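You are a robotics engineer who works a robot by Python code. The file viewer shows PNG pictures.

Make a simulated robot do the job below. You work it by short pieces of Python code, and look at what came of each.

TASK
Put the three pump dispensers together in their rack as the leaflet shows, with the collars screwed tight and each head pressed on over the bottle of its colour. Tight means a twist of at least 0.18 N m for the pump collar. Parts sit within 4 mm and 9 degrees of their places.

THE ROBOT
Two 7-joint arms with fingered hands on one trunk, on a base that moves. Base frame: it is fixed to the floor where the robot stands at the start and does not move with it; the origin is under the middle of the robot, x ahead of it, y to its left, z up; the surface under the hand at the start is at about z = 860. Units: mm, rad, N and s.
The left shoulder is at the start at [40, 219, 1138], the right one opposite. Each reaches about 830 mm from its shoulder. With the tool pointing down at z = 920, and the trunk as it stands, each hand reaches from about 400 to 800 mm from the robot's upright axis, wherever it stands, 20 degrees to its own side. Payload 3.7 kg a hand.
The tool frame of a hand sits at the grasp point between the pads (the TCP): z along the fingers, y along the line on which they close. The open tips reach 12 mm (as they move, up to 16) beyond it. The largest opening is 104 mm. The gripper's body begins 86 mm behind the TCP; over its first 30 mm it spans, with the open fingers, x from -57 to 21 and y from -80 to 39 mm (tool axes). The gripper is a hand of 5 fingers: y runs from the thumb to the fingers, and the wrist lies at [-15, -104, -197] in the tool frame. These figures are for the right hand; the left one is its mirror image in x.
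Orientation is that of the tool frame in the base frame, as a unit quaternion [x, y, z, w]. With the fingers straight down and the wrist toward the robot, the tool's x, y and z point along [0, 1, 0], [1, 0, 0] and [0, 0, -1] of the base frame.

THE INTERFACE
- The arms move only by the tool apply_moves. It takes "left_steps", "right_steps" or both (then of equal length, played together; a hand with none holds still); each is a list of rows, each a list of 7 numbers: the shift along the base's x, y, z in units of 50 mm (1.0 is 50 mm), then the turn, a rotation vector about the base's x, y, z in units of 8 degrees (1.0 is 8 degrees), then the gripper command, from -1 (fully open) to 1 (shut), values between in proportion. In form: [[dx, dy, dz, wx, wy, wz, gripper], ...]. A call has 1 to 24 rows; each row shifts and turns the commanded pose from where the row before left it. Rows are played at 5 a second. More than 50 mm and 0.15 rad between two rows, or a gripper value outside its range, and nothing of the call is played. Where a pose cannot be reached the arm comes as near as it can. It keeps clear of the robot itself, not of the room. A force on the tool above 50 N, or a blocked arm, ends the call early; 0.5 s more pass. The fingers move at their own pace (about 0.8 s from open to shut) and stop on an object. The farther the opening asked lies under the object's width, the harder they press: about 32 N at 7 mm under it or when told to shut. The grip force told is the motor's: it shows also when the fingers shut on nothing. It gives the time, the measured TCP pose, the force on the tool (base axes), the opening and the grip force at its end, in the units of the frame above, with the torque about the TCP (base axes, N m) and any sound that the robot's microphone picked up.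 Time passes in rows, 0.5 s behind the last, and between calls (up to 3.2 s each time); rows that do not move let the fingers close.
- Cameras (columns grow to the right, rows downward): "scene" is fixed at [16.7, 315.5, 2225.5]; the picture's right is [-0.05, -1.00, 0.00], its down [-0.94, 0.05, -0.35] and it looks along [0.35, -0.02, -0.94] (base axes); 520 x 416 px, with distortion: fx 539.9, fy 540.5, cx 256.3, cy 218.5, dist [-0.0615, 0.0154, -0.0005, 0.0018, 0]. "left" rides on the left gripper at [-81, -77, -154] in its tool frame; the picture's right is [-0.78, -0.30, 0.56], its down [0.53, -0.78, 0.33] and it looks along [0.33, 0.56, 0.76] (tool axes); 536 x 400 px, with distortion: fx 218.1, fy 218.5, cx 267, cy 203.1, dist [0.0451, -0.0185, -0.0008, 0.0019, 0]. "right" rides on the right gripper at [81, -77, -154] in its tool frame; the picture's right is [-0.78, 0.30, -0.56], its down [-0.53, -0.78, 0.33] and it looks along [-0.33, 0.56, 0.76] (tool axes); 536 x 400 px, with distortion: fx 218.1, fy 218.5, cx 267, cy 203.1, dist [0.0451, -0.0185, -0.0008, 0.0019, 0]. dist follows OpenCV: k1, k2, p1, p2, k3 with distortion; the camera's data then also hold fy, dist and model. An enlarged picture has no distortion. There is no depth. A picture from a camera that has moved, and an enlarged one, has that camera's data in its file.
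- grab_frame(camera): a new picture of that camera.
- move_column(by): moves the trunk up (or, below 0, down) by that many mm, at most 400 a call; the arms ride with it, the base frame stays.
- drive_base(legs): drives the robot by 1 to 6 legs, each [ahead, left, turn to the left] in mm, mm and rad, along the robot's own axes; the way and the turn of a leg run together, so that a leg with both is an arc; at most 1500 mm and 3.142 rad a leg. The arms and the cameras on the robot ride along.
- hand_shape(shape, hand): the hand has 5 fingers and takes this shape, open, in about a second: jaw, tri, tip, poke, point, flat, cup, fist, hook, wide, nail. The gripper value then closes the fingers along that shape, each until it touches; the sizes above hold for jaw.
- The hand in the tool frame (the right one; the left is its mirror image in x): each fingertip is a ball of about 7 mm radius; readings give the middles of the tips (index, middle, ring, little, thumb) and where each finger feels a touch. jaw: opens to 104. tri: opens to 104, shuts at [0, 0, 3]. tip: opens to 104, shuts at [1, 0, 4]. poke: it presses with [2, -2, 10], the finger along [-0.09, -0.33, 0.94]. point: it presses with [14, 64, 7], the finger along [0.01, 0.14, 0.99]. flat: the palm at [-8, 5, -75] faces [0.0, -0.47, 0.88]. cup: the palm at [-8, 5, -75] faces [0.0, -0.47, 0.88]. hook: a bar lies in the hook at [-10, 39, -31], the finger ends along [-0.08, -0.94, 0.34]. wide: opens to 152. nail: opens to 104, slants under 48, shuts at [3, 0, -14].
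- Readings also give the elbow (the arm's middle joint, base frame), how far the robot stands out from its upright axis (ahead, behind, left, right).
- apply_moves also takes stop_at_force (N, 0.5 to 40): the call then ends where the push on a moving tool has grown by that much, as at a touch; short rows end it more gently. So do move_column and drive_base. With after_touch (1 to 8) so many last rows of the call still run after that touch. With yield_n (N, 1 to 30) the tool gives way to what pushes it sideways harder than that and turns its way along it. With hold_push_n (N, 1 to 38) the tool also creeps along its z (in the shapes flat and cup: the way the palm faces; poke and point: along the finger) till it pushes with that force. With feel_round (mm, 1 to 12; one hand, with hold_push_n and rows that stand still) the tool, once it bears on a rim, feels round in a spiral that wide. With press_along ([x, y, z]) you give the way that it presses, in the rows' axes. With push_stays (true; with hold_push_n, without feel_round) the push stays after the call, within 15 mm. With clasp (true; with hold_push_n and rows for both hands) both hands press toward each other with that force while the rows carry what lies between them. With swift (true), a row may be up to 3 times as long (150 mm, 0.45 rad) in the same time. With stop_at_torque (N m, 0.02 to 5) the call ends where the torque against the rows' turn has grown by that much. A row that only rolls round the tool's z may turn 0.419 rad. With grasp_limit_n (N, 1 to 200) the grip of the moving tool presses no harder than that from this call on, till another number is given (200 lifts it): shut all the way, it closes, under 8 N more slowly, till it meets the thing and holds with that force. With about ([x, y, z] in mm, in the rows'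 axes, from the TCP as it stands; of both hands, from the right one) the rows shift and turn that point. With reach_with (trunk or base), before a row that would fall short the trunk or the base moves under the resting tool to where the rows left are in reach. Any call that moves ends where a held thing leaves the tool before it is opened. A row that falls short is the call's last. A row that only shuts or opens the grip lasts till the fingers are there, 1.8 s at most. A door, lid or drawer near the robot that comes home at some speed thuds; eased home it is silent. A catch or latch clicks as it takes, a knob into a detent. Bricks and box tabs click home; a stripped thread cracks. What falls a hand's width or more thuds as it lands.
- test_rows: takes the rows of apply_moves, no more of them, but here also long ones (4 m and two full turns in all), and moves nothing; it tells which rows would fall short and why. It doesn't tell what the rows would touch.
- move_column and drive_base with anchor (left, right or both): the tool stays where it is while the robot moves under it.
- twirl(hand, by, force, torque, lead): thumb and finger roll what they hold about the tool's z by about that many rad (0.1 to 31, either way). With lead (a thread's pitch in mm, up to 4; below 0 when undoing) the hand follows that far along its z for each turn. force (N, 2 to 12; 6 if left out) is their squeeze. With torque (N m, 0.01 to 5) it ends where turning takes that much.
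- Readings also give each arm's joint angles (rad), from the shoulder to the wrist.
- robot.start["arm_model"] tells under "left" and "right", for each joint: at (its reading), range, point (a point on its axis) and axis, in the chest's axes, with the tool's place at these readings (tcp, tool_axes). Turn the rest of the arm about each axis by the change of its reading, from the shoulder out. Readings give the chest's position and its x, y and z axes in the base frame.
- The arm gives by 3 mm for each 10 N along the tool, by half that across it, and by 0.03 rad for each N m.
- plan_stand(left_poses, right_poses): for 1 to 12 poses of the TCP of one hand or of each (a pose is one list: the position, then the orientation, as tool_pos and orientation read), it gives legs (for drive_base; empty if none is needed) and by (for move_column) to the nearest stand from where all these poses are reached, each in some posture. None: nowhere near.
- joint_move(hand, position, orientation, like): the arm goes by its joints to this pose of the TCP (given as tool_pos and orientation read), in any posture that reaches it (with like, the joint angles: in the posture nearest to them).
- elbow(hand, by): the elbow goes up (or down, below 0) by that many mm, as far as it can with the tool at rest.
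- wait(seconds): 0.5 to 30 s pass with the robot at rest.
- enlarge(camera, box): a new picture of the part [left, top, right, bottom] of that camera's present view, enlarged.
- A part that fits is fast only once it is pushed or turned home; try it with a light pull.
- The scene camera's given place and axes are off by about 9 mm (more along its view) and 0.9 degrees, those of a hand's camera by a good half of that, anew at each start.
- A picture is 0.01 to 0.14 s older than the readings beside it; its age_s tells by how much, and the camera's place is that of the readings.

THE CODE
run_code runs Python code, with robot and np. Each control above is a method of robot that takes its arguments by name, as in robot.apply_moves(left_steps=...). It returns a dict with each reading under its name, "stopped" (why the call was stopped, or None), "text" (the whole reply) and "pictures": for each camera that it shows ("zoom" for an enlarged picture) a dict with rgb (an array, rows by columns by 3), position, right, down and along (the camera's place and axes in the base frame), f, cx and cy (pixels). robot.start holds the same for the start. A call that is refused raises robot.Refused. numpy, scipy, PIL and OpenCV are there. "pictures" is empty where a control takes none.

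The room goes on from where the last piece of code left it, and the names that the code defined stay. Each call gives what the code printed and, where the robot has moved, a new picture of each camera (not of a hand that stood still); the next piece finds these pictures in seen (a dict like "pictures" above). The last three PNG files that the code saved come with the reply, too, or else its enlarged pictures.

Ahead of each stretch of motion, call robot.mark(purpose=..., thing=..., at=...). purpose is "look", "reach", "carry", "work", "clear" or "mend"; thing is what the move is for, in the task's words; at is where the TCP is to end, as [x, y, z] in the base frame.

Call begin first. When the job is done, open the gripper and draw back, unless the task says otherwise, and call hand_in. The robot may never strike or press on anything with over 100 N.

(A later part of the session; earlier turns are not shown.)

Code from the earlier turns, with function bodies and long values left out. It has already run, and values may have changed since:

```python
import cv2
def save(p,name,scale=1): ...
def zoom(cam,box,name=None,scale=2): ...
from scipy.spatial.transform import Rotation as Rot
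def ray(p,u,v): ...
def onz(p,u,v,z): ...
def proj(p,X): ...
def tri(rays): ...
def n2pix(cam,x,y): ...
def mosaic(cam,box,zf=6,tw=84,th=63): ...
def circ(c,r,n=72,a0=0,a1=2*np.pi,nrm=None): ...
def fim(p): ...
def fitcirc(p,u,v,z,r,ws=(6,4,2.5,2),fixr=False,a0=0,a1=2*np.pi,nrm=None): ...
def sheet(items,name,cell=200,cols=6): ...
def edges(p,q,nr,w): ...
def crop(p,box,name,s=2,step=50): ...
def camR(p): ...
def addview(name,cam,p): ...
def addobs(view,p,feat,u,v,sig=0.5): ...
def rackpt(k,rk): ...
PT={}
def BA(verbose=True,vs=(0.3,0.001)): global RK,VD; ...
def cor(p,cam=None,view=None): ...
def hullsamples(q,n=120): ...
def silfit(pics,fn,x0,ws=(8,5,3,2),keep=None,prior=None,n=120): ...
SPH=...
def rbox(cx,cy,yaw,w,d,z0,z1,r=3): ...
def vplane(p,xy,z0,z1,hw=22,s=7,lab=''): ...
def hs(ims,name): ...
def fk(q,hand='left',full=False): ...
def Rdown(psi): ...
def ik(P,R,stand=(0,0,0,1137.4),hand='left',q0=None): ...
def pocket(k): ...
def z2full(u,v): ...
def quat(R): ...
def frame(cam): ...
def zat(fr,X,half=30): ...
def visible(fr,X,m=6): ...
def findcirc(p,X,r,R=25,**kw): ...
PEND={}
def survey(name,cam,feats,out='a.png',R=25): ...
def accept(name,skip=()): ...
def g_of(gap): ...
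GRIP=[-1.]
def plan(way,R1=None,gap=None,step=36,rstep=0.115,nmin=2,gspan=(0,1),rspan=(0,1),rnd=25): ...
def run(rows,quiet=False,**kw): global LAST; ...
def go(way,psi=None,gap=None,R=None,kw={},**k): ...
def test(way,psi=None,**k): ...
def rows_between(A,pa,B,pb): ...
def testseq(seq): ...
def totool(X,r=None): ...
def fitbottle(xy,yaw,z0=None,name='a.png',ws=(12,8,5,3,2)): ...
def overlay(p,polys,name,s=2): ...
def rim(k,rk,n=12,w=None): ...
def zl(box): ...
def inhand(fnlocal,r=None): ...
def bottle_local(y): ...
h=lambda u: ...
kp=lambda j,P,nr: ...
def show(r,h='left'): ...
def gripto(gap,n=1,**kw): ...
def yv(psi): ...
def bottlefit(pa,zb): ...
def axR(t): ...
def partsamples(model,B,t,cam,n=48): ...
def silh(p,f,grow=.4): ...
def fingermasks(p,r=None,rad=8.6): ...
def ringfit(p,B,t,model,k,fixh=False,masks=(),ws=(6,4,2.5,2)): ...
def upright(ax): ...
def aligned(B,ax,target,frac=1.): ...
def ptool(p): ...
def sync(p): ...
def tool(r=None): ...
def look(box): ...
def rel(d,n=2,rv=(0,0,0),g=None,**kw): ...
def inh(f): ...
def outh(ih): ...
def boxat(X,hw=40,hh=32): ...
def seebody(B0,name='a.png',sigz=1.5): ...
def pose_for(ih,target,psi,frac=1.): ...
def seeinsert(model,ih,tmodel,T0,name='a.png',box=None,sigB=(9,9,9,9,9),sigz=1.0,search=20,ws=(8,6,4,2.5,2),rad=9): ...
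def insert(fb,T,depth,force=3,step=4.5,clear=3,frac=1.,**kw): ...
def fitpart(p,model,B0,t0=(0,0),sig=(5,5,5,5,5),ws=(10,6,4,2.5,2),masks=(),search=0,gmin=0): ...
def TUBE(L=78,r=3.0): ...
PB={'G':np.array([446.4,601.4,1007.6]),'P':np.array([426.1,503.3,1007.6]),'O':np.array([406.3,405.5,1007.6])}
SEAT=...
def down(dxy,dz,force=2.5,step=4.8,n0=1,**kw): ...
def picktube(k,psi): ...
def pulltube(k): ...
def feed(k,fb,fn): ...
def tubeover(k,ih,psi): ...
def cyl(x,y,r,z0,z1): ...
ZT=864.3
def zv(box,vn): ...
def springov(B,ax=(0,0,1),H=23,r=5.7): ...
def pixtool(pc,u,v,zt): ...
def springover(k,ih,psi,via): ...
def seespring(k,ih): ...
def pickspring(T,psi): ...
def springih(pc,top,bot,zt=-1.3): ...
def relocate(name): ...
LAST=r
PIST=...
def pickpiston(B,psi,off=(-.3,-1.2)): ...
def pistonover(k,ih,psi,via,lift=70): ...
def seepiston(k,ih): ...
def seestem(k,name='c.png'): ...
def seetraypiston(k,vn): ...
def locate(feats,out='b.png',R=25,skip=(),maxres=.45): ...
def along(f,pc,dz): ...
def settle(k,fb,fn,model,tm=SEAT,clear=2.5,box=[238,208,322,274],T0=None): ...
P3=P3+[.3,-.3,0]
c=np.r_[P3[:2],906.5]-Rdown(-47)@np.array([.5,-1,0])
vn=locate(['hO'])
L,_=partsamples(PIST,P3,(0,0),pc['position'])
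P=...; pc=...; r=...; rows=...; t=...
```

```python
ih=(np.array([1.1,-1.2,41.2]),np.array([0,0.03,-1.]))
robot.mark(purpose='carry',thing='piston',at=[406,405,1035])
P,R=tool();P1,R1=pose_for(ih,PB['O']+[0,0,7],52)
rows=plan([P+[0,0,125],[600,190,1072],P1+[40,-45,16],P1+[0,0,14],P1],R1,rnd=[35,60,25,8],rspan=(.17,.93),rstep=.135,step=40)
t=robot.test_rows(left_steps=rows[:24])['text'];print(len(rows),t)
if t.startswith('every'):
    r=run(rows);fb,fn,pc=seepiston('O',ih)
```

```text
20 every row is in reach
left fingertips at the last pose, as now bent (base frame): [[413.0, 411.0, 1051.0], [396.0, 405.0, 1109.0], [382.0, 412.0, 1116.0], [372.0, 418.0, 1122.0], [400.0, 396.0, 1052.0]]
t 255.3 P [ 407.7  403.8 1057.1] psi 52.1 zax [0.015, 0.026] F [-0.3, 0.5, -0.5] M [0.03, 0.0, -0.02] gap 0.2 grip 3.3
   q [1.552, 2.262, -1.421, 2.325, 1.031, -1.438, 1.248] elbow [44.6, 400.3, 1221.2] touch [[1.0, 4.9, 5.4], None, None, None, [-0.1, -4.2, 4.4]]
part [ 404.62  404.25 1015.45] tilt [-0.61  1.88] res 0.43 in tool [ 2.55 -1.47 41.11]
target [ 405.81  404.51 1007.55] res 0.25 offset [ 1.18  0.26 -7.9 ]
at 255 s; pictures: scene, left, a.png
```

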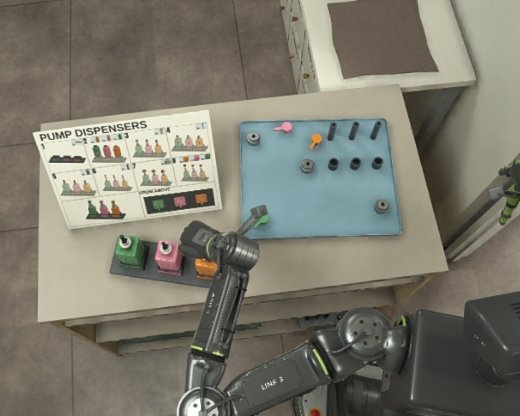

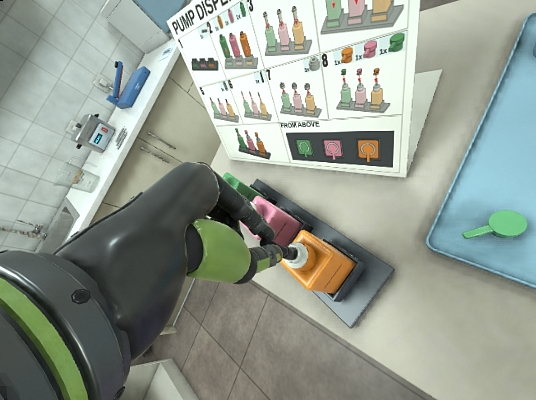

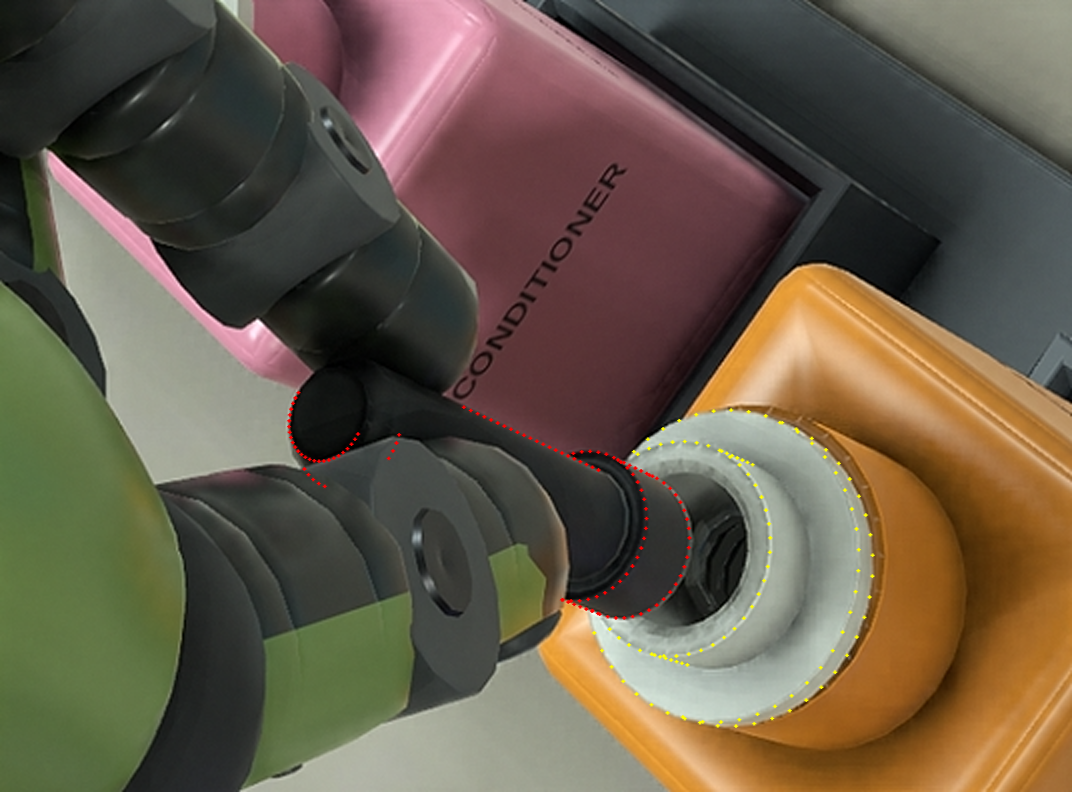

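```python
fb,fn,pc=settle('O',fb,fn,PIST)
```

```text
t 256.2 P [ 405.7  403.9 1049.9] psi 52.1 zax [0.044, 0.036] F [-0.6, -0.1, -0.5] M [-0.03, -0.01, 0.01] gap 0.2 grip 3.4
   q [1.559, 2.286, -1.464, 2.351, 0.981, -1.393, 1.276] elbow [34.6, 395.6, 1220.3] touch [[1.7, 5.5, 4.9], None, None, None, [0.1, -3.5, 3.6]]
tilt [ 0.16 -0.01] target [ 405.9   406.04 1008.13] res 0.26 offset [ 0.92 -0.09 -1.01]
at 256 s; pictures: scene, left, a.png
```

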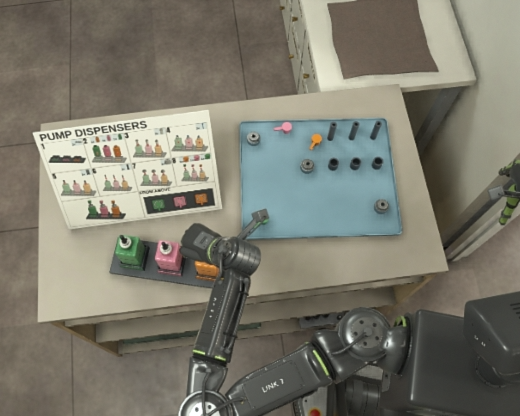

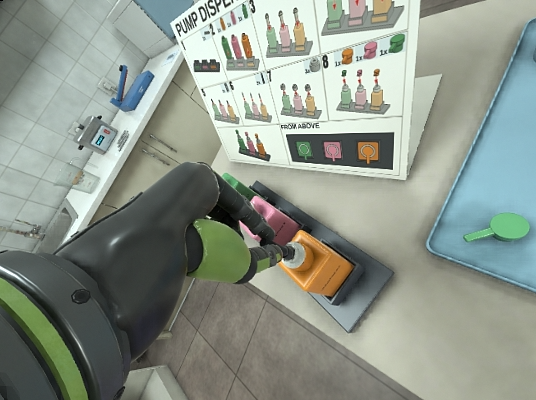

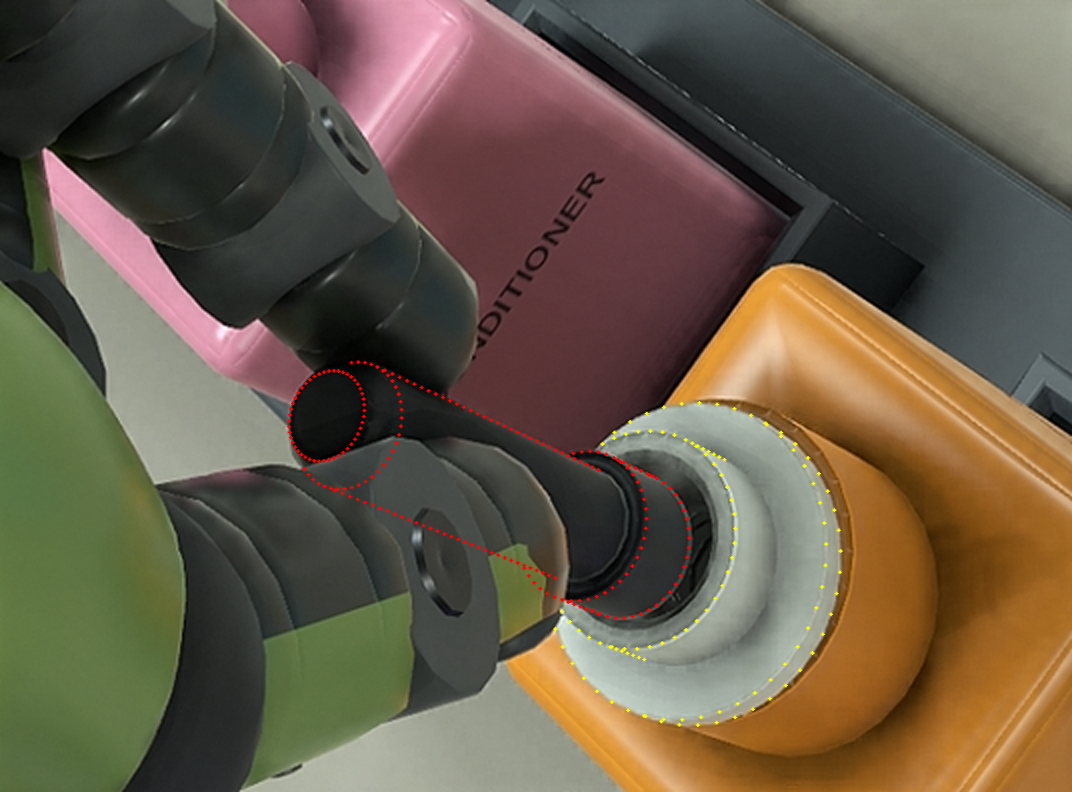

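```python
r=insert(fb,fn['B'],17,force=1.8,step=2.5,clear=.8,frac=0)
pc=look([238,208,322,274]);save(pc,'a.png',1)
# collar profile from stored close views
COL=dict(cyl=[(18.6,0,16),(13.5,16,26)],rings=[(18.6,0),(18.6,16),(13.5,26),(5.55,26),(13.5,16)],sides=[(18.6,0,16),(13.5,16,26)])
items=[]
for vn_,k in(('left26','c2'),('left28','c1'),('left26','c1'),('left30','c3'),('left2','c2'),('left8','c3')):
    p,f=PEND[vn_][1][k];p=cor(p,view=vn_);B=np.r_[PT[k][:2],ZT];out=[];qs=[]
    for j in range(5):
        x,q=ringfit(p,B,(0,0),COL,j,ws=(10,6,4,2));out.append(x.round(1).tolist());qs.append(q)
    print(vn_,k,out);items.append((p,np.vstack(qs),k))
sheet(items,'b.png',380,3)
```

```text
t 258.7 P [ 406.5  404.5 1035.9] psi 52.1 zax [0.044, 0.036] F [-0.1, -0.2, 0.9] M [-0.01, 0.01, 0.0] gap 0.2 grip 3.2
   q [1.552, 2.286, -1.522, 2.351, 0.934, -1.354, 1.306] elbow [39.1, 396.2, 1222.4] touch [[1.6, 4.6, 5.2], None, None, None, [0.5, -3.5, 3.8]]
    ["stopped in row 9 (left hand): the force on the tool changed by as much as was asked; the commanded pose now lies on the row's line, as far along as the tool got"]
went in by 13.4
left26 c2 [[18.9, 0.9], [18.7, 17.2], [13.4, 25.5], [5.4, 24.8], [13.4, 17.3]]
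left28 c1 [[18.8, 0.1], [18.4, 17.5], [13.3, 25.7], [5.7, 25.8], [12.8, 11.9]]
left26 c1 [[18.8, 0.1], [18.5, 17.5], [13.5, 25.7], [5.6, 25.7], [11.3, 10.5]]
left30 c3 [[18.5, -0.7], [18.6, 17.4], [13.4, 25.5], [5.6, 25.7], [13.5, 17.5]]
left2 c2 [[18.5, -0.7], [18.6, 17.2], [13.7, 26.7], [5.6, 25.8], [13.5, 17.7]]
left8 c3 [[18.9, -0.0], [18.7, 17.5], [13.4, 25.9], [5.5, 25.5], [13.4, 23.9]]
at 259 s; pictures: scene, left, a.png, b.png
```

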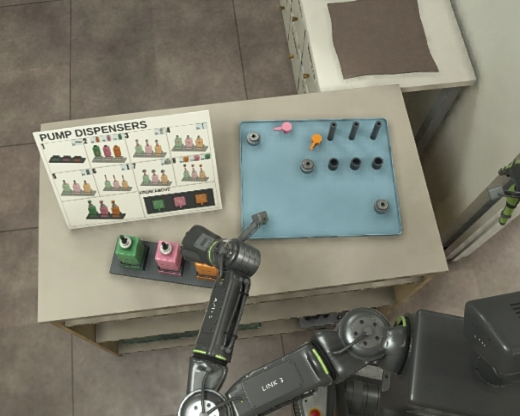

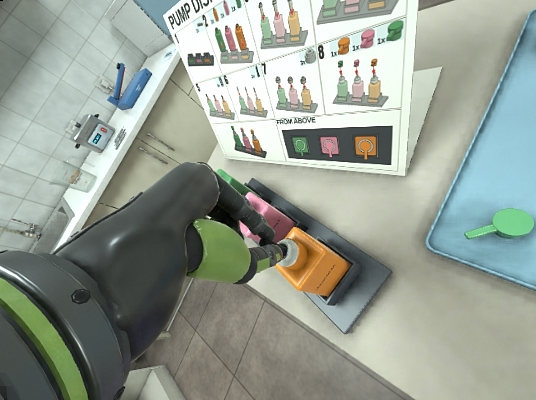

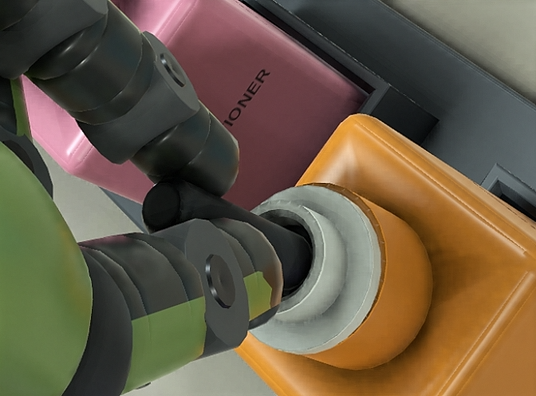

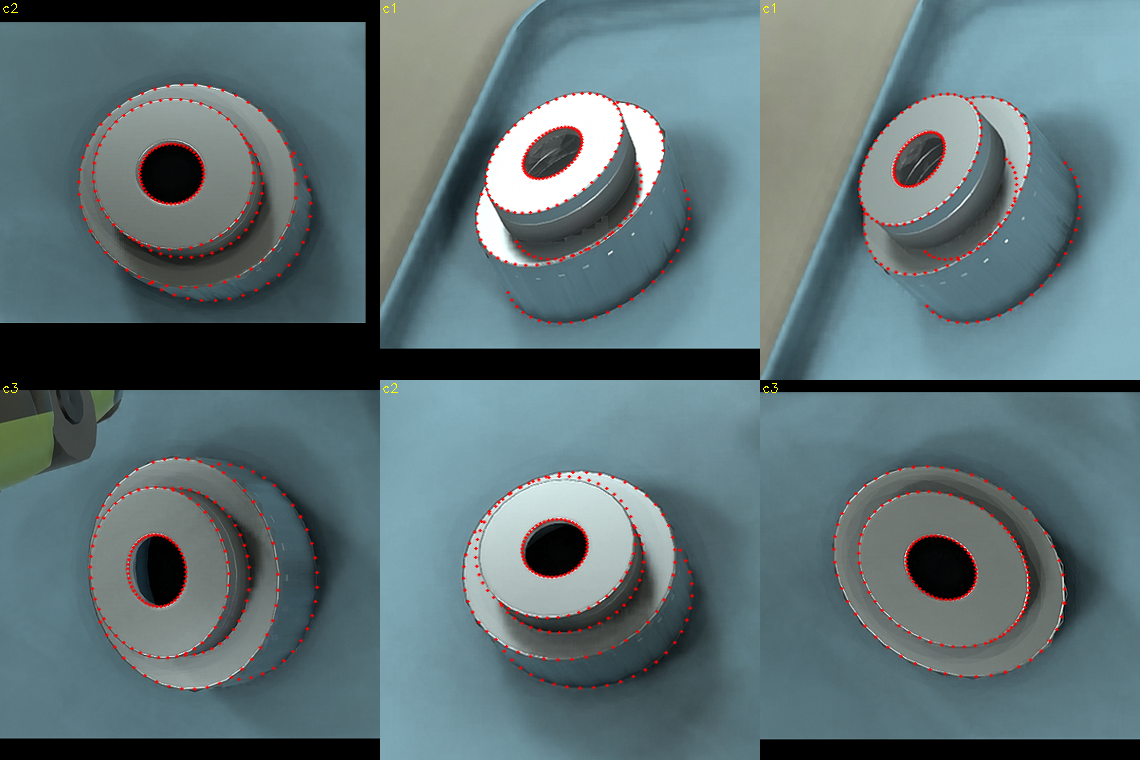

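```python
robot.mark(purpose='clear',thing='piston',at=[406,404,1072])
r=gripto(50,2,quiet=True);print(r['left_fingertips'],r['left_finger_gap'])
fs,fn=seestem('O')
pc=look([195,175,305,275]);ft=np.array(r['left_fingertips'])
overlay(pc,[hullsamples(proj(pc,inhand(ft[i]+7*SPH)),30)[0] for i in(0,1,4)]+[inhand(np.array([[0,-1,z] for z in range(-60,10,5)],float))],'a.png')
```

```text
[[-0.5, 31.8, 4.2], [8.6, -4.1, -46.9], [24.9, -7.1, -55.7], [37.5, -8.1, -62.3], [0.3, -33.1, 3.3]] 50.1
body [ 405.59  406.17 1008.6 ] stem top rel [ 0.07 -0.1  32.03] [2.18 0.24] 0.27 0.23
at 260 s; pictures: scene, left, c.png, a.png
```

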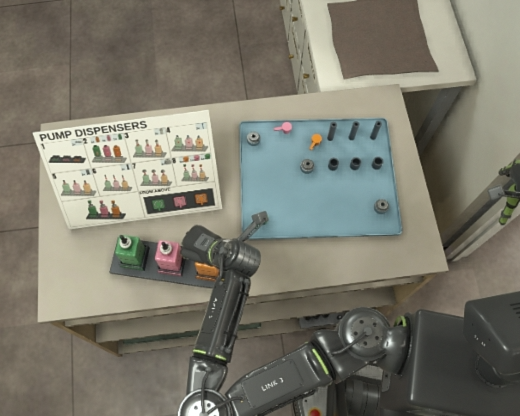

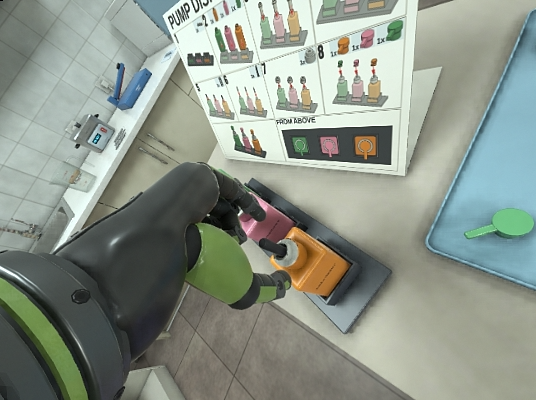

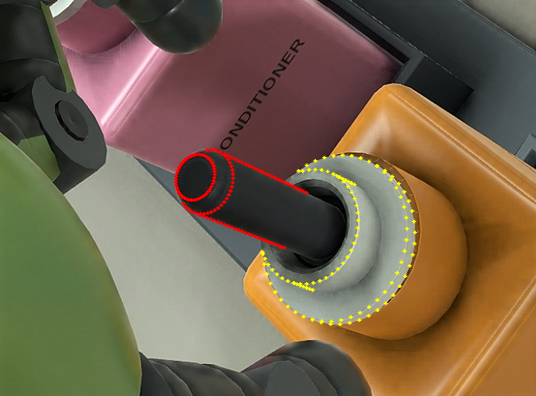

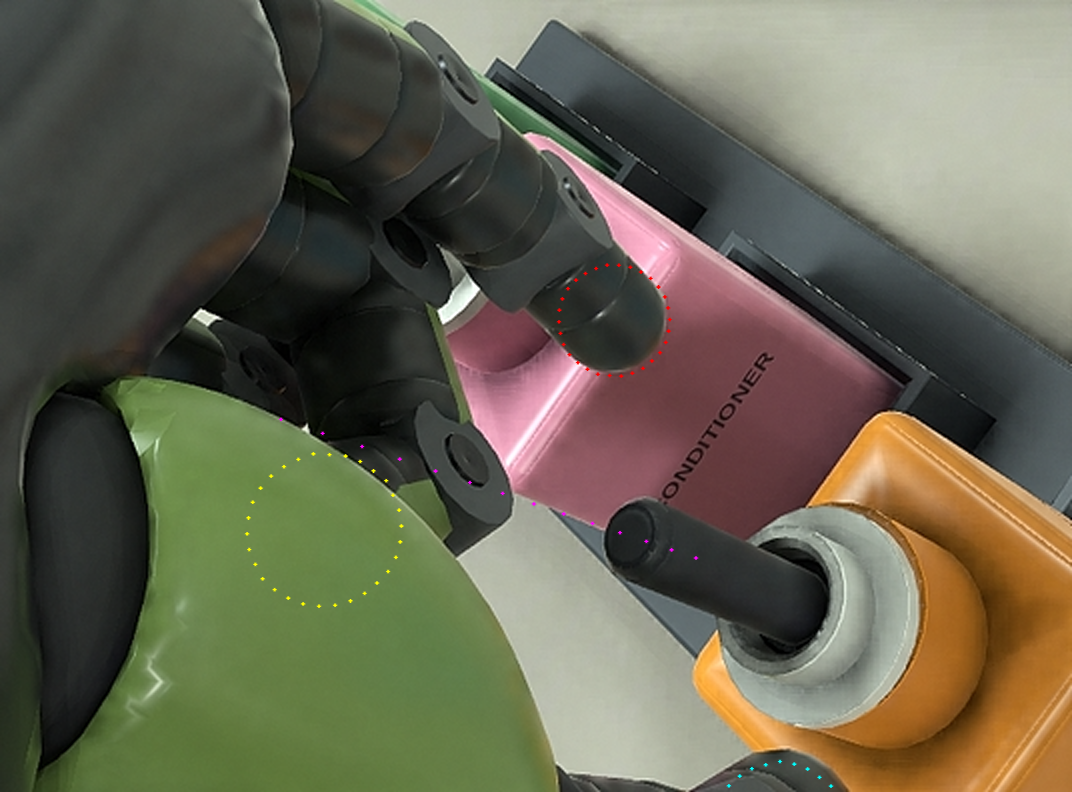

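```python
COL=dict(cyl=[(18.62,0,17.5),(13.42,17.5,25.7)],rings=[(18.7,.1),(18.62,17.4),(13.42,25.6),(5.55,25.7)],sides=[(18.62,0,17.4),(13.42,22,25.6)])
def Rtilt(psi,a=5):
    R=Rdown(psi)@Rot.from_euler('y',-a,degrees=True).as_matrix();return R
print('up axis in tool',np.array([0,0,1.])@Rtilt(30))
def seecollar(k,vn=None):
    b=boxat(np.r_[PT[k][:2],878],46,36);pc=zv(b,vn) if vn else look(b);fm=fingermasks(pc,rad=8.3)
    f=fitpart(pc,COL,np.r_[PT[k][:2],ZT],masks=fm,sig=(3,3,1.5,.1,.1),search=25,ws=(6,4,2.5,2));print(f['B'],f['res'],PT[k]);overlay(pc,[f['q']],'a.png');return f
robot.mark(purpose='reach',thing='pump collar',at=[687,128,882])
P,R=tool();c=np.r_[PT['c2'][:2],0]
r=go([P+[0,0,30],c+[-110,110,1020],c+[0,0,945],c+[0,0,906]],R=Rtilt(35),gap=52,rnd=[12,70,25],rspan=(.06,.8))
vn=locate(['c2','hO','hP','c1'])
f=seecollar('c2',vn)
```

```text
up axis in tool [-0.09  0.   -1.  ]
t 264.4 P [687.6 128.3 905.4] psi 35.0 zax [0.055, -0.072] F [-0.9, 0.4, -0.8] M [-0.03, 0.01, 0.03] gap 50.1 grip 0.1
   q [1.307, 1.026, -1.587, 1.682, 0.728, -1.306, 1.745] elbow [395.9, 308.8, 1171.4] touch None
c2 d [ 0.2  -2.04] r 5.57 e 0.12
hO d [-0.44 -1.92] r 13.85 e 0.15
hP d [-0.55 -2.49] r 13.87 e 0.18
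c1 d [ 1.51 -7.89] r 5.67 e 0.61
skipped ['c1']
[-1.55 -0.26 -0.29 -0.   -0.   -0.  ] [689.27 128.04 906.24]
[687.91 127.89 864.34] 0.4413198279962999 [687.89 127.88 889.89]
at 264 s; pictures: scene, left, b.png, a.png
```

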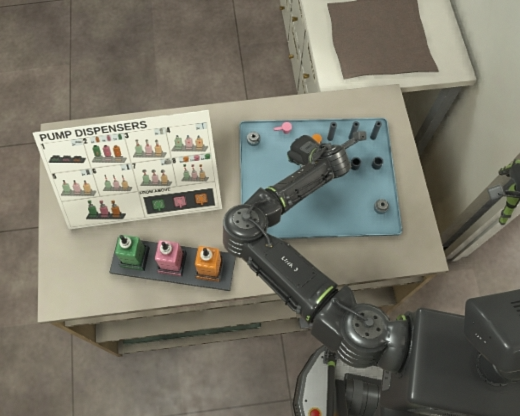

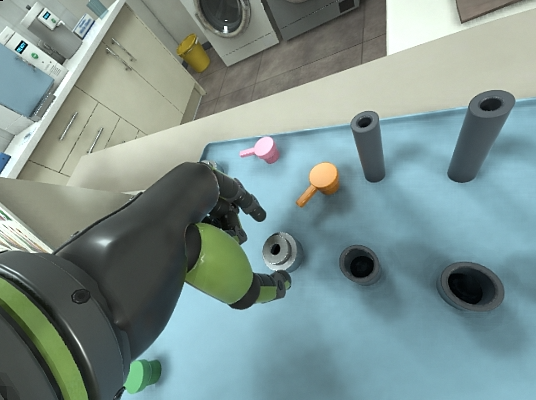

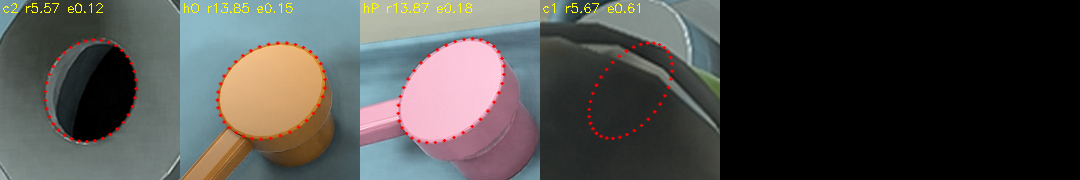

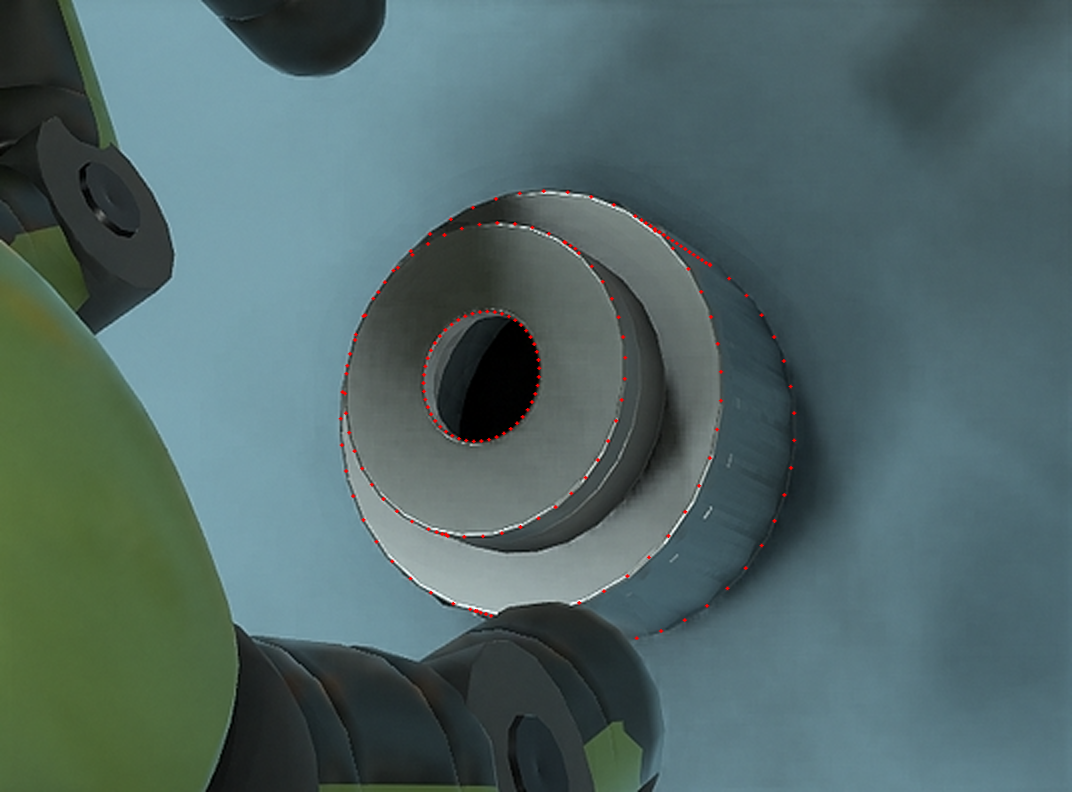

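```python
def pickcollar(f,psi):
    R=Rtilt(psi);r=go(np.r_[f['B'][:2],f['B'][2]+13]-R@np.array([.3,-.8,3.6]),R=R,step=12)
    r=gripto(0,2,grasp_limit_n=8);print(r['left_fingertips'])
    pc=look([226,204,318,276]);fm=fingermasks(pc,rad=8.3)
    g=fitpart(pc,COL,f['B'],masks=fm,sig=(3,3,3,4,4),search=25,ws=(8,6,4,2.5,2));print(g['B'],g['t'],g['res'],totool(g['B']+13*g['ax']))
    overlay(pc,[g['q']],'b.png',1);return g
STEM=dict(cyl=[(4.76,-32,-2.3),(3.4,-2.3,0)],rings=[(4.76,-2.8),(3.36,0)],sides=[(4.76,-30,-2.8)])
def collarover(k,ih,psi,via):
    robot.mark(purpose='carry',thing='pump collar',at=[*PB[k][:2].round().tolist(),1010])
    P,R=tool();R1=Rtilt(psi);R1=upright(R1@ih[1])@R1;P1=PB[k]+[0,0,32+6]-R1@ih[0]
    b=P1+(np.r_[via[:2],P1[2]]-P1)/np.linalg.norm(np.r_[via[:2],P1[2]]-P1)*60;b[2]=P1[2]+14
    rows=plan([P+[0,0,70],via,b,P1+[0,0,12],P1],R1,rnd=[25,50,25,8],rspan=(.15,.85));t=robot.test_rows(left_steps=rows[:24])['text']
    if not t.startswith('every'):print(t);return None,None,None
    r=run(rows);return seeovercollar(k,ih)
def seeovercollar(k,ih):
    pc=look([226,204,330,284]);fm=fingermasks(pc,rad=8.3)
    fb=fitpart(pc,COL,*outh(ih),masks=fm,sig=(3,3,3,6,6),search=15,ws=(10,6,4,2.5,2))
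    fs=dict(B=PB[k]+[0,0,33],t=(0,0),model=dict(cyl=[(6,-33,0)]))
    fn=fitpart(pc,SEAT,PB[k],sig=(5,5,3,.05,.05),masks=fm+silh(pc,fb,.7)+silh(pc,fs),search=40,ws=(6,4,2.5,2))
    print('collar',fb['B'],'tilt',fb['t'],'res %.2f'%fb['res'],'in tool',totool(fb['B']+13*fb['ax']));print('target',fn['B'],'res %.2f'%fn['res'],'offset',fn['B']-fb['B'])
    overlay(pc,[fb['q'],fn['q']],'a.png');return fb,fn,pc
g=pickcollar(f,35)
if g['res']<.5 and np.linalg.norm(g['t'])<3 and sum(t is not None for t in (LAST['left_touch'] or []))==2:
    fb,fn,pc=collarover('G',inh(g),65,np.array([580,290,1078.]))
```

```text
t 265.5 P [687.7 127.4 879.9] psi 35.2 zax [0.047, -0.07] F [-0.8, 0.8, -0.3] M [0.01, -0.01, -0.02] gap 50.1 grip 0.1
   q [1.26, 1.002, -1.595, 1.642, 0.7, -1.269, 1.766] elbow [398.5, 306.2, 1161.9] touch None
t 267.0 P [687.5 127.5 880.2] psi 35.2 zax [0.046, -0.071] F [-0.7, -0.3, 0.2] M [-0.01, 0.0, 0.02] gap 34.8 grip 7.8
   q [1.26, 1.004, -1.595, 1.644, 0.7, -1.269, 1.766] elbow [398.5, 306.2, 1161.9] touch [[0.6, 18.1, 3.3], None, None, None, [0.9, -18.8, 2.6]]
[[-0.9, 22.4, 4.2], [9.7, -4.3, -50.4], [25.5, -7.5, -59.6], [35.4, -7.0, -65.1], [0.3, -24.7, 3.0]]
[687.59 128.18 864.32] [ 0.32 -0.57] 0.3272674076501515 [ 1.76 -0.17  3.53]
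t 272.0 P [ 446.1  603.  1061.2] psi 64.9 zax [0.073, -0.051] F [-0.2, -0.1, -0.2] M [0.01, 0.0, -0.02] gap 32.2 grip 7.9
   q [1.595, 2.066, -1.426, 1.506, 1.127, -1.253, 0.888] elbow [104.2, 418.4, 1213.1] touch [[1.2, 18.6, 3.8], None, None, None, [1.0, -19.0, 3.1]]
collar [ 445.47  602.03 1043.88] tilt [-1.96 -1.73] res 0.60 in tool [ 1.44 -0.53  3.14]
target [ 447.09  600.41 1007.1 ] res 0.25 offset [  1.62  -1.62 -36.78]
at 272 s; pictures: scene, left, b.png, a.png
```

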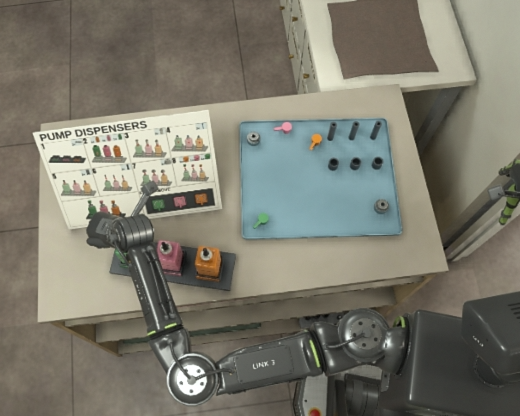

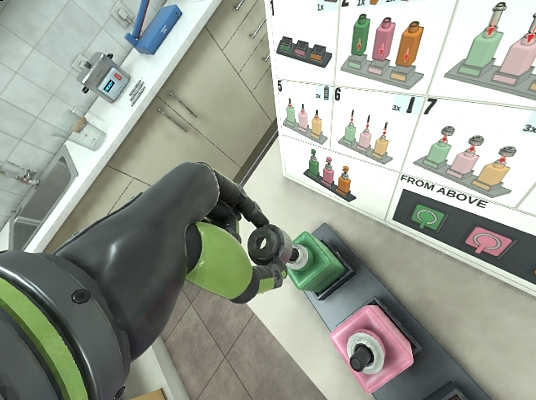

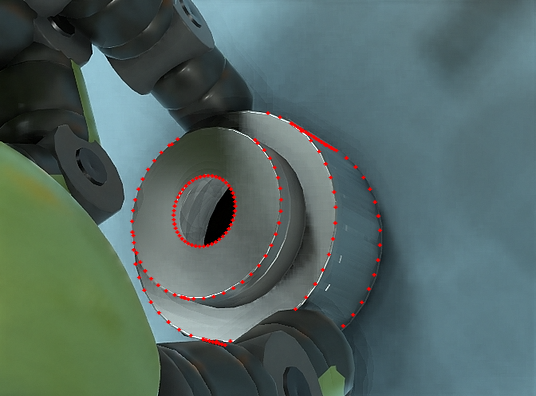

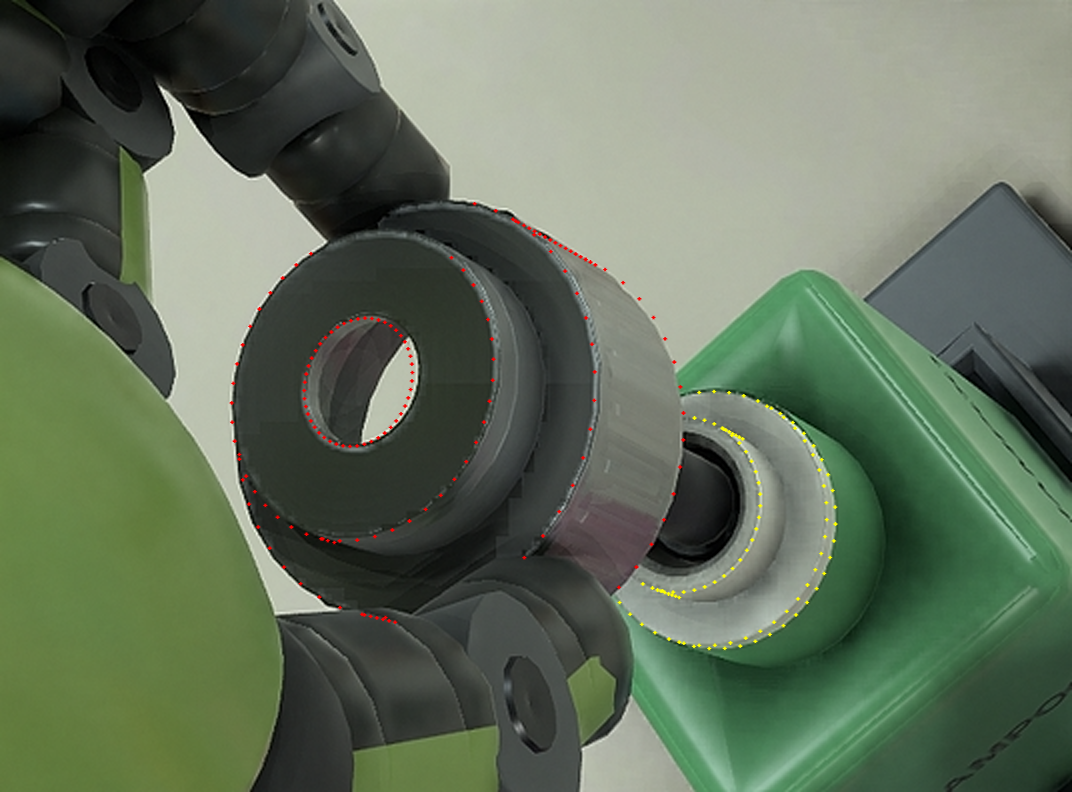

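```python
def multifit(pc,model,B,t,fm,sig,hc=13,dt=3,ws=(8,5,3,2,2)):
    best=[];c=B+hc*axR(t)[:,2]
    for a,b in[(0,0),(dt,0),(-dt,0),(0,dt),(0,-dt),(dt,dt),(-dt,dt),(dt,-dt),(-dt,-dt)]:
        t1=np.array(t)+[a,b];f=fitpart(pc,model,c-hc*axR(t1)[:,2],t1,masks=fm,sig=sig,ws=ws,search=5);best.append(f)
    best.sort(key=lambda f:f['res'])
    for f in best[:5]:print('  ',f['B'],f['t'],'%.2f'%f['res'])
    return best[0]
fm=fingermasks(pc,rad=8.3)
fb=multifit(pc,COL,fb['B'],(0,0),fm,(3,3,3,9,9))
overlay(pc,[fb['q'],fn['q']],'a.png');print(fn['B']-fb['B'],totool(fb['B']+13*fb['ax']))
```

```text
[ 445.36  601.8  1044.66] [-0.9  -0.23] 0.39
   [ 445.36  601.82 1044.65] [-0.88 -0.24] 0.39
   [ 445.49  601.94 1043.98] [-2.02 -1.74] 0.58
   [ 445.48  601.97 1043.95] [-1.99 -1.73] 0.58
   [ 445.49  601.97 1043.96] [-1.99 -1.75] 0.59
[  1.74  -1.39 -37.56] [ 0.97 -0.87  2.38]
at 272 s; pictures: a.png
```

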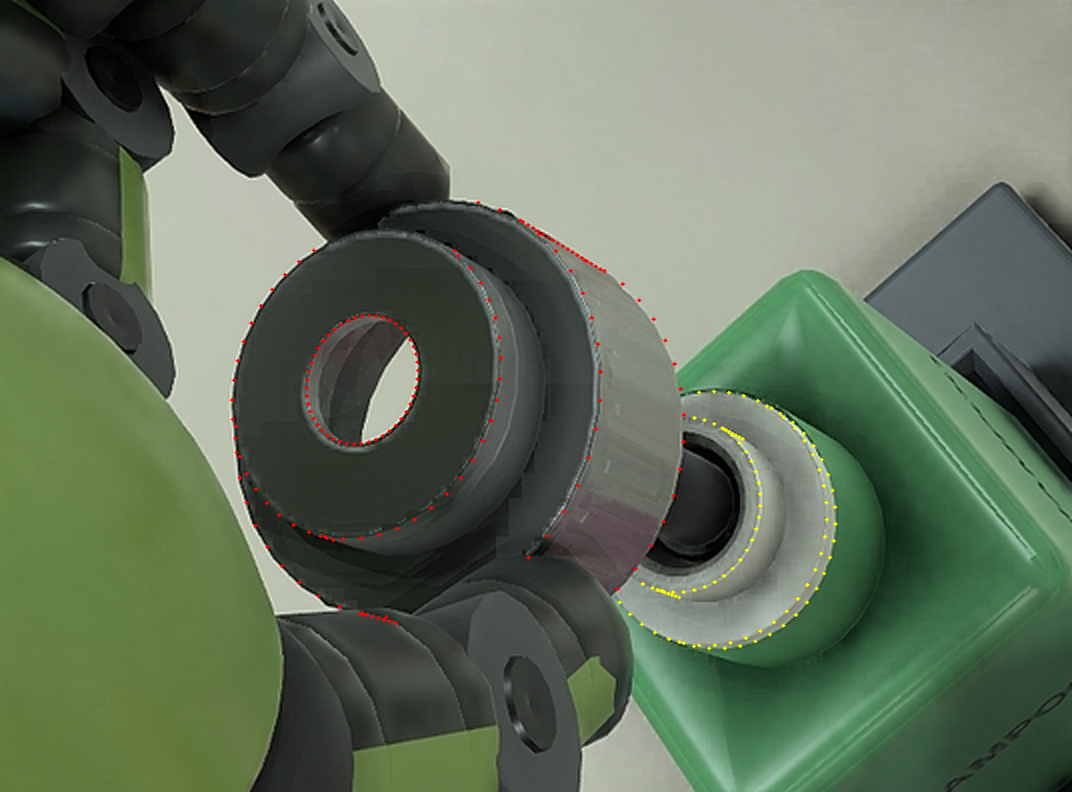

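```python
ih=inh(fb);T=fn['B']+[.4,.3,0];T[2]=fb['B'][2]-4
r=insert(fb,T,T[2]-fn['B'][2]+22,force=2.5,step=4,clear=0,frac=.7)
def seeonneck(k,ih):
    pc=look([222,200,326,280]);fm=fingermasks(pc,rad=8.3);B,t=outh(ih)
    fb=multifit(pc,COL,B,t,fm,(3,3,3,9,9),dt=2)
    print('collar',fb['B'],'tilt',fb['t'],'res %.2f'%fb['res'],'in tool',totool(fb['B']+13*fb['ax']));overlay(pc,[fb['q']],'a.png');return fb,pc
fb,pc=seeonneck('G',ih)
```

```text
t 275.8 P [ 448.8  600.5 1009.8] psi 64.9 zax [0.07, -0.042] F [0.5, 0.3, 0.8] M [0.06, -0.03, -0.01] gap 31.8 grip 7.9
   q [1.59, 2.072, -1.595, 1.524, 1.096, -1.1, 0.984] elbow [100.8, 413.0, 1208.9] touch [[0.8, 18.4, 4.1], None, None, None, [0.6, -19.1, 2.9]]
    ["stopped in row 16 (left hand): the force on the tool changed by as much as was asked; the commanded pose now lies on the row's line, as far along as the tool got"]
went in by 46.3
   [448.92 601.78 993.81] [-0.09 -1.23] 0.53
   [448.92 601.75 993.84] [-0.12 -1.19] 0.54
   [448.95 601.76 993.25] [-0.66 -1.45] 0.54
   [448.94 601.63 993.45] [-0.75 -1.34] 0.54
   [448.95 601.77 993.24] [-0.66 -1.46] 0.54
collar [448.92 601.78 993.81] tilt [-0.09 -1.23] res 0.53 in tool [ 1.85 -0.41  2.51]
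at 276 s; pictures: scene, left, a.png
```

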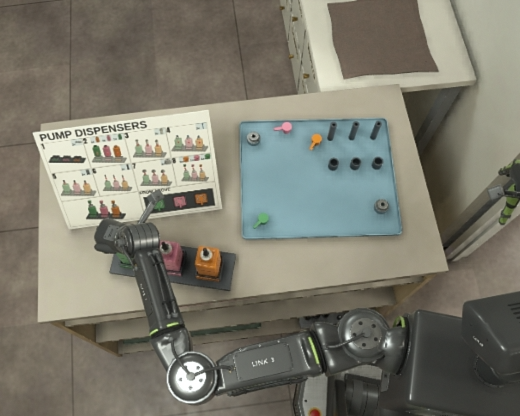

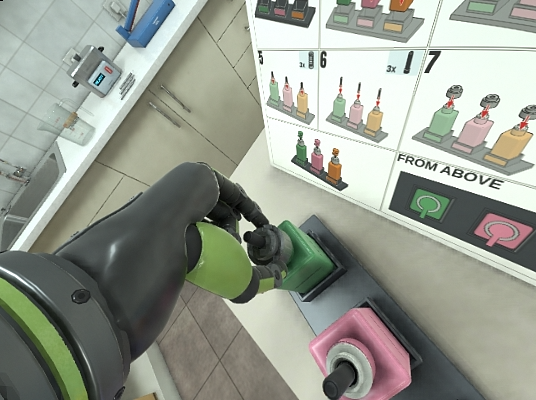

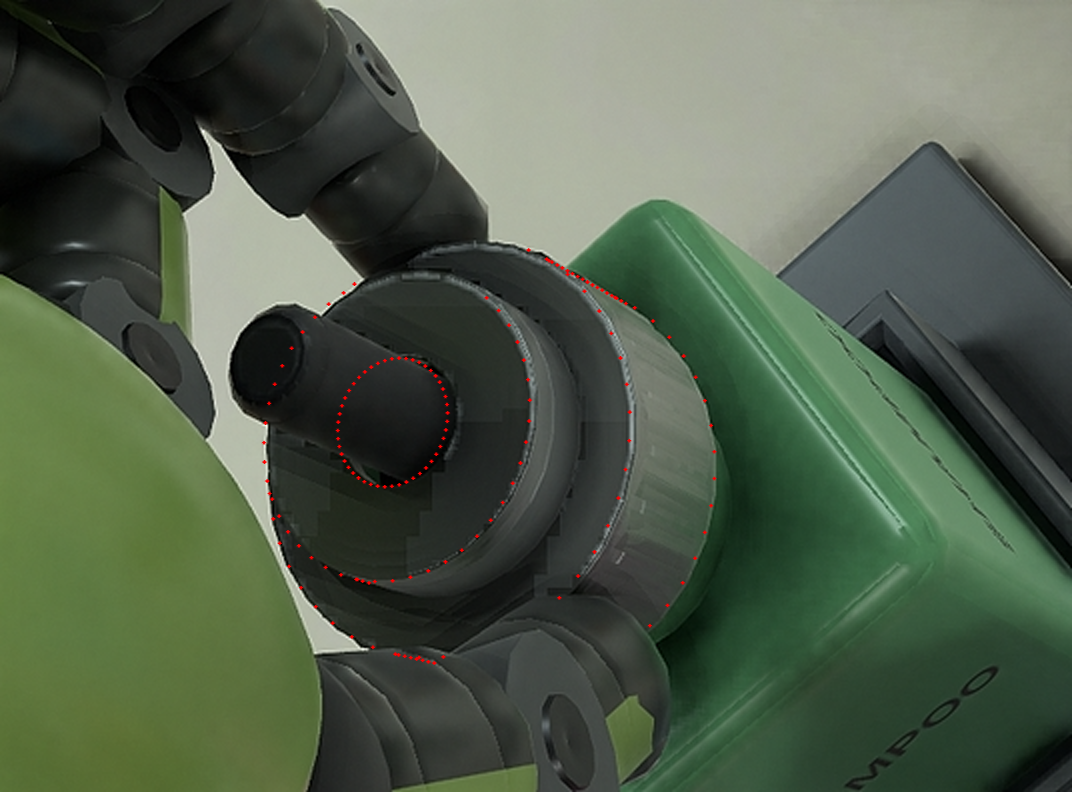

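```python
def rackshot(): 
    p=zoom('scene',[160,236,244,299]);p['cam']='scene';return p
RS0=rackshot()
def collarheight(k,name='a.png'):
    pc=look([215,200,335,290]);fm=fingermasks(pc,rad=8.3)
    # bottle: shoulder and sides, against the collar
    P,R=tool();B0=np.r_[PB[k][:2],P[2]-16]
    fs=dict(B=PB[k]+[0,0,33],t=(0,0),model=dict(cyl=[(5.5,-33,0)]))
    C2=dict(cyl=COL['cyl'],rings=COL['rings'][:3],sides=COL['sides'])
    stem=fitpart(pc,dict(cyl=STEM['cyl'],rings=STEM['rings'],sides=[(4.76,-16,-2.8)]),PB[k]+[0,0,32],masks=fm,sig=(3,3,.7,1,1),search=30,ws=(6,4,2.5,2))
    fs['B']=stem['B']+[0,0,1];fs['model']=dict(cyl=[(5.2,-22,0)])
    fc=fitpart(pc,C2,np.r_[stem['B'][:2],B0[2]],masks=fm+silh(pc,fs),sig=(3,3,5,.5,.5),search=30,ws=(8,5,3,2))
    # stem's height over the collar's top, on the collar's axis
    o,d=ray(pc,*proj(pc,stem['B'])[0]);A=np.stack([d[:2]],1);s=np.linalg.lstsq(A,fc['B'][:2]-o[:2],rcond=None)[0][0];X=o+d*s
    print('collar',fc['B'],fc['t'],'res %.2f %.2f'%(fc['res'],stem['res']),'stem sticks out %.1f'%(X[2]-fc['B'][2]-25.7),'grip h %.1f'%(inhand(np.array([0,0,3.6]))[2]-fc['B'][2]),'in tool',totool(fc['B']+[0,0,13]))
    overlay(pc,[fc['q'],stem['q']],name);return fc,stem,pc
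collarheight('G','b.png')
robot.mark(purpose='work',thing='pump collar',at=[448,601,1002])
r=robot.twirl(hand='left',by=6.3,force=8,torque=0.24,lead=3);LAST=r;show(r);print(r['text'])
```

```text
collar [448.73 601.73 994.03] [-0.13 -0.41] res 0.77 0.51 stem sticks out 19.8 grip h 11.8 in tool [ 1.72 -0.44  2.29]
t 298.3 P [ 450.   600.6 1006.4] psi 64.9 zax [0.067, -0.038] F [-0.9, 0.2, -0.9] M [-0.05, 0.01, -0.01] gap 41.7 grip 0.0
   q [1.587, 2.072, -1.606, 1.531, 1.086, -1.093, 0.997] elbow [100.8, 413.0, 1208.9] touch None
    ['fingers rolled: 6.266', 'strokes: 11']
time: 298.3
left_tool_pos: [450.0, 600.6, 1006.4]
left_orientation: [0.217, 0.975, -0.011, 0.037]
left_contact_force: [-0.9, 0.2, -0.9]
left_moment: [-0.05, 0.01, -0.01]
left_finger_gap: 41.7
left_gripper_force: 0.0
left_shape: tip
left_fingertips: [[-1.9, 26.8, 4.2], [9.5, -2.1, -51.0], [23.2, -6.3, -59.6], [35.8, -6.8, -65.3], [1.9, -29.9, 2.5]]
left_joint angles: [1.587, 2.072, -1.606, 1.531, 1.086, -1.093, 0.997]
left_elbow: [100.8, 413.0, 1208.9]
right_tool_pos: [457.8, -264.3, 1145.9]
right_orientation: [0.791, 0.611, -0.001, 0.0]
right_contact_force: [-0.2, -0.1, -1.0]
right_moment: [0.02, -0.04, 0.04]
right_finger_gap: 103.8
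right_gripper_force: 0.0
right_shape: jaw
right_fingertips: [[6.3, 58.1, 3.3], [-10.4, 59.1, 3.6], [-28.0, 58.6, 0.3], [-43.1, 56.6, -19.0], [-0.7, -58.5, 1.7]]
right_joint angles: [1.693, 0.508, -1.222, 2.105, 1.21, -1.855, 1.464]
right_elbow: [289.3, -527.7, 1254.6]
trunk travel left (down, up): [-450.0, 21.0]
robot x, y, heading: [65.9, -96.7, -0.259]
stands out: [498.0, 307.0, 824.0, 423.0]
chest position: [67.0, -97.3, 1211.1]
chest axes: [[0.9673, -0.2537, -0.0007], [0.2537, 0.9673, -0.0022], [0.0012, 0.0019, 1.0]]
fingers rolled: 6.266
strokes: 11
at 298 s; pictures: scene, left, b.png
```

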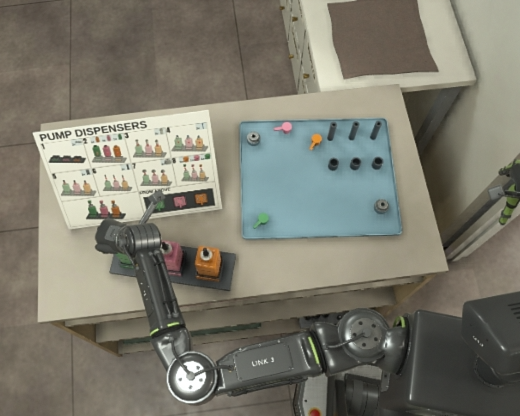

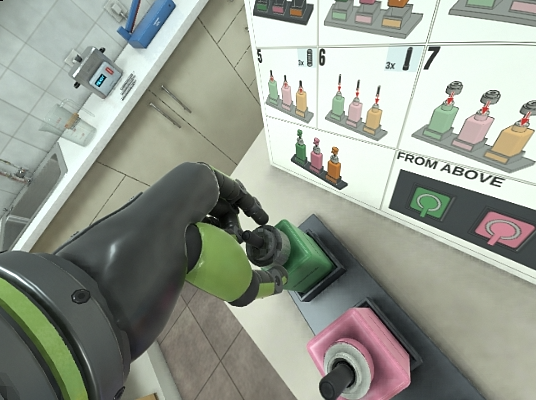

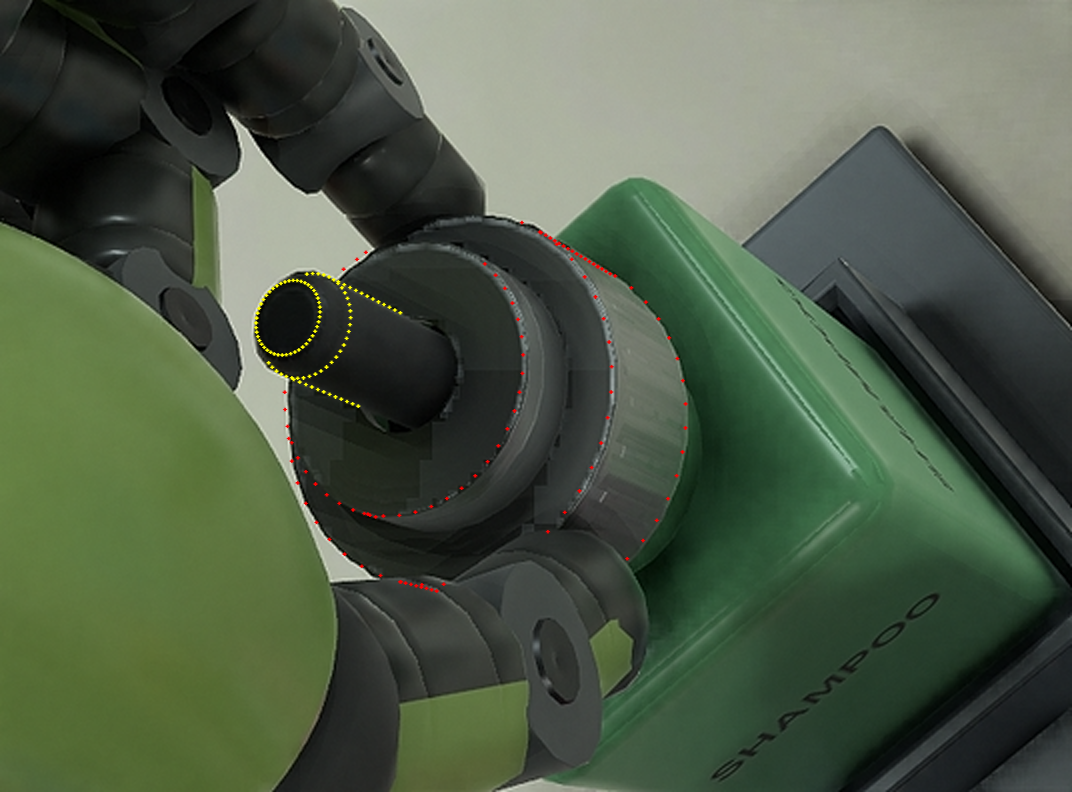

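```python
GRIP[0]=g_of(r['left_finger_gap'])
fc,stem,pc=collarheight('G')
def rackmoved():
    p=rackshot();a=cv2.cvtColor(RS0['rgb'],cv2.COLOR_RGB2GRAY).astype(np.float32);b=cv2.cvtColor(p['rgb'],cv2.COLOR_RGB2GRAY).astype(np.float32)
    x0,x1,y0,y1=400,500,90,380
    print('rack end shift px (0.45 mm each)',np.round(cv2.phaseCorrelate(a[y0:y1,x0:x1],b[y0:y1,x0:x1],cv2.createHanningWindow((x1-x0,y1-y0),cv2.CV_32F))[0],2));return p
p=rackmoved();hs([RS0['rgb'],p['rgb']],'b.png')
```

```text
collar [447.32 601.94 989.15] [-0.04 -0.25] res 0.56 0.68 stem sticks out 20.9 grip h 12.6 in tool [3.48 0.03 2.97]
rack end shift px (0.45 mm each) [-0.03  0.14]
at 298 s; pictures: a.png, b.png
```

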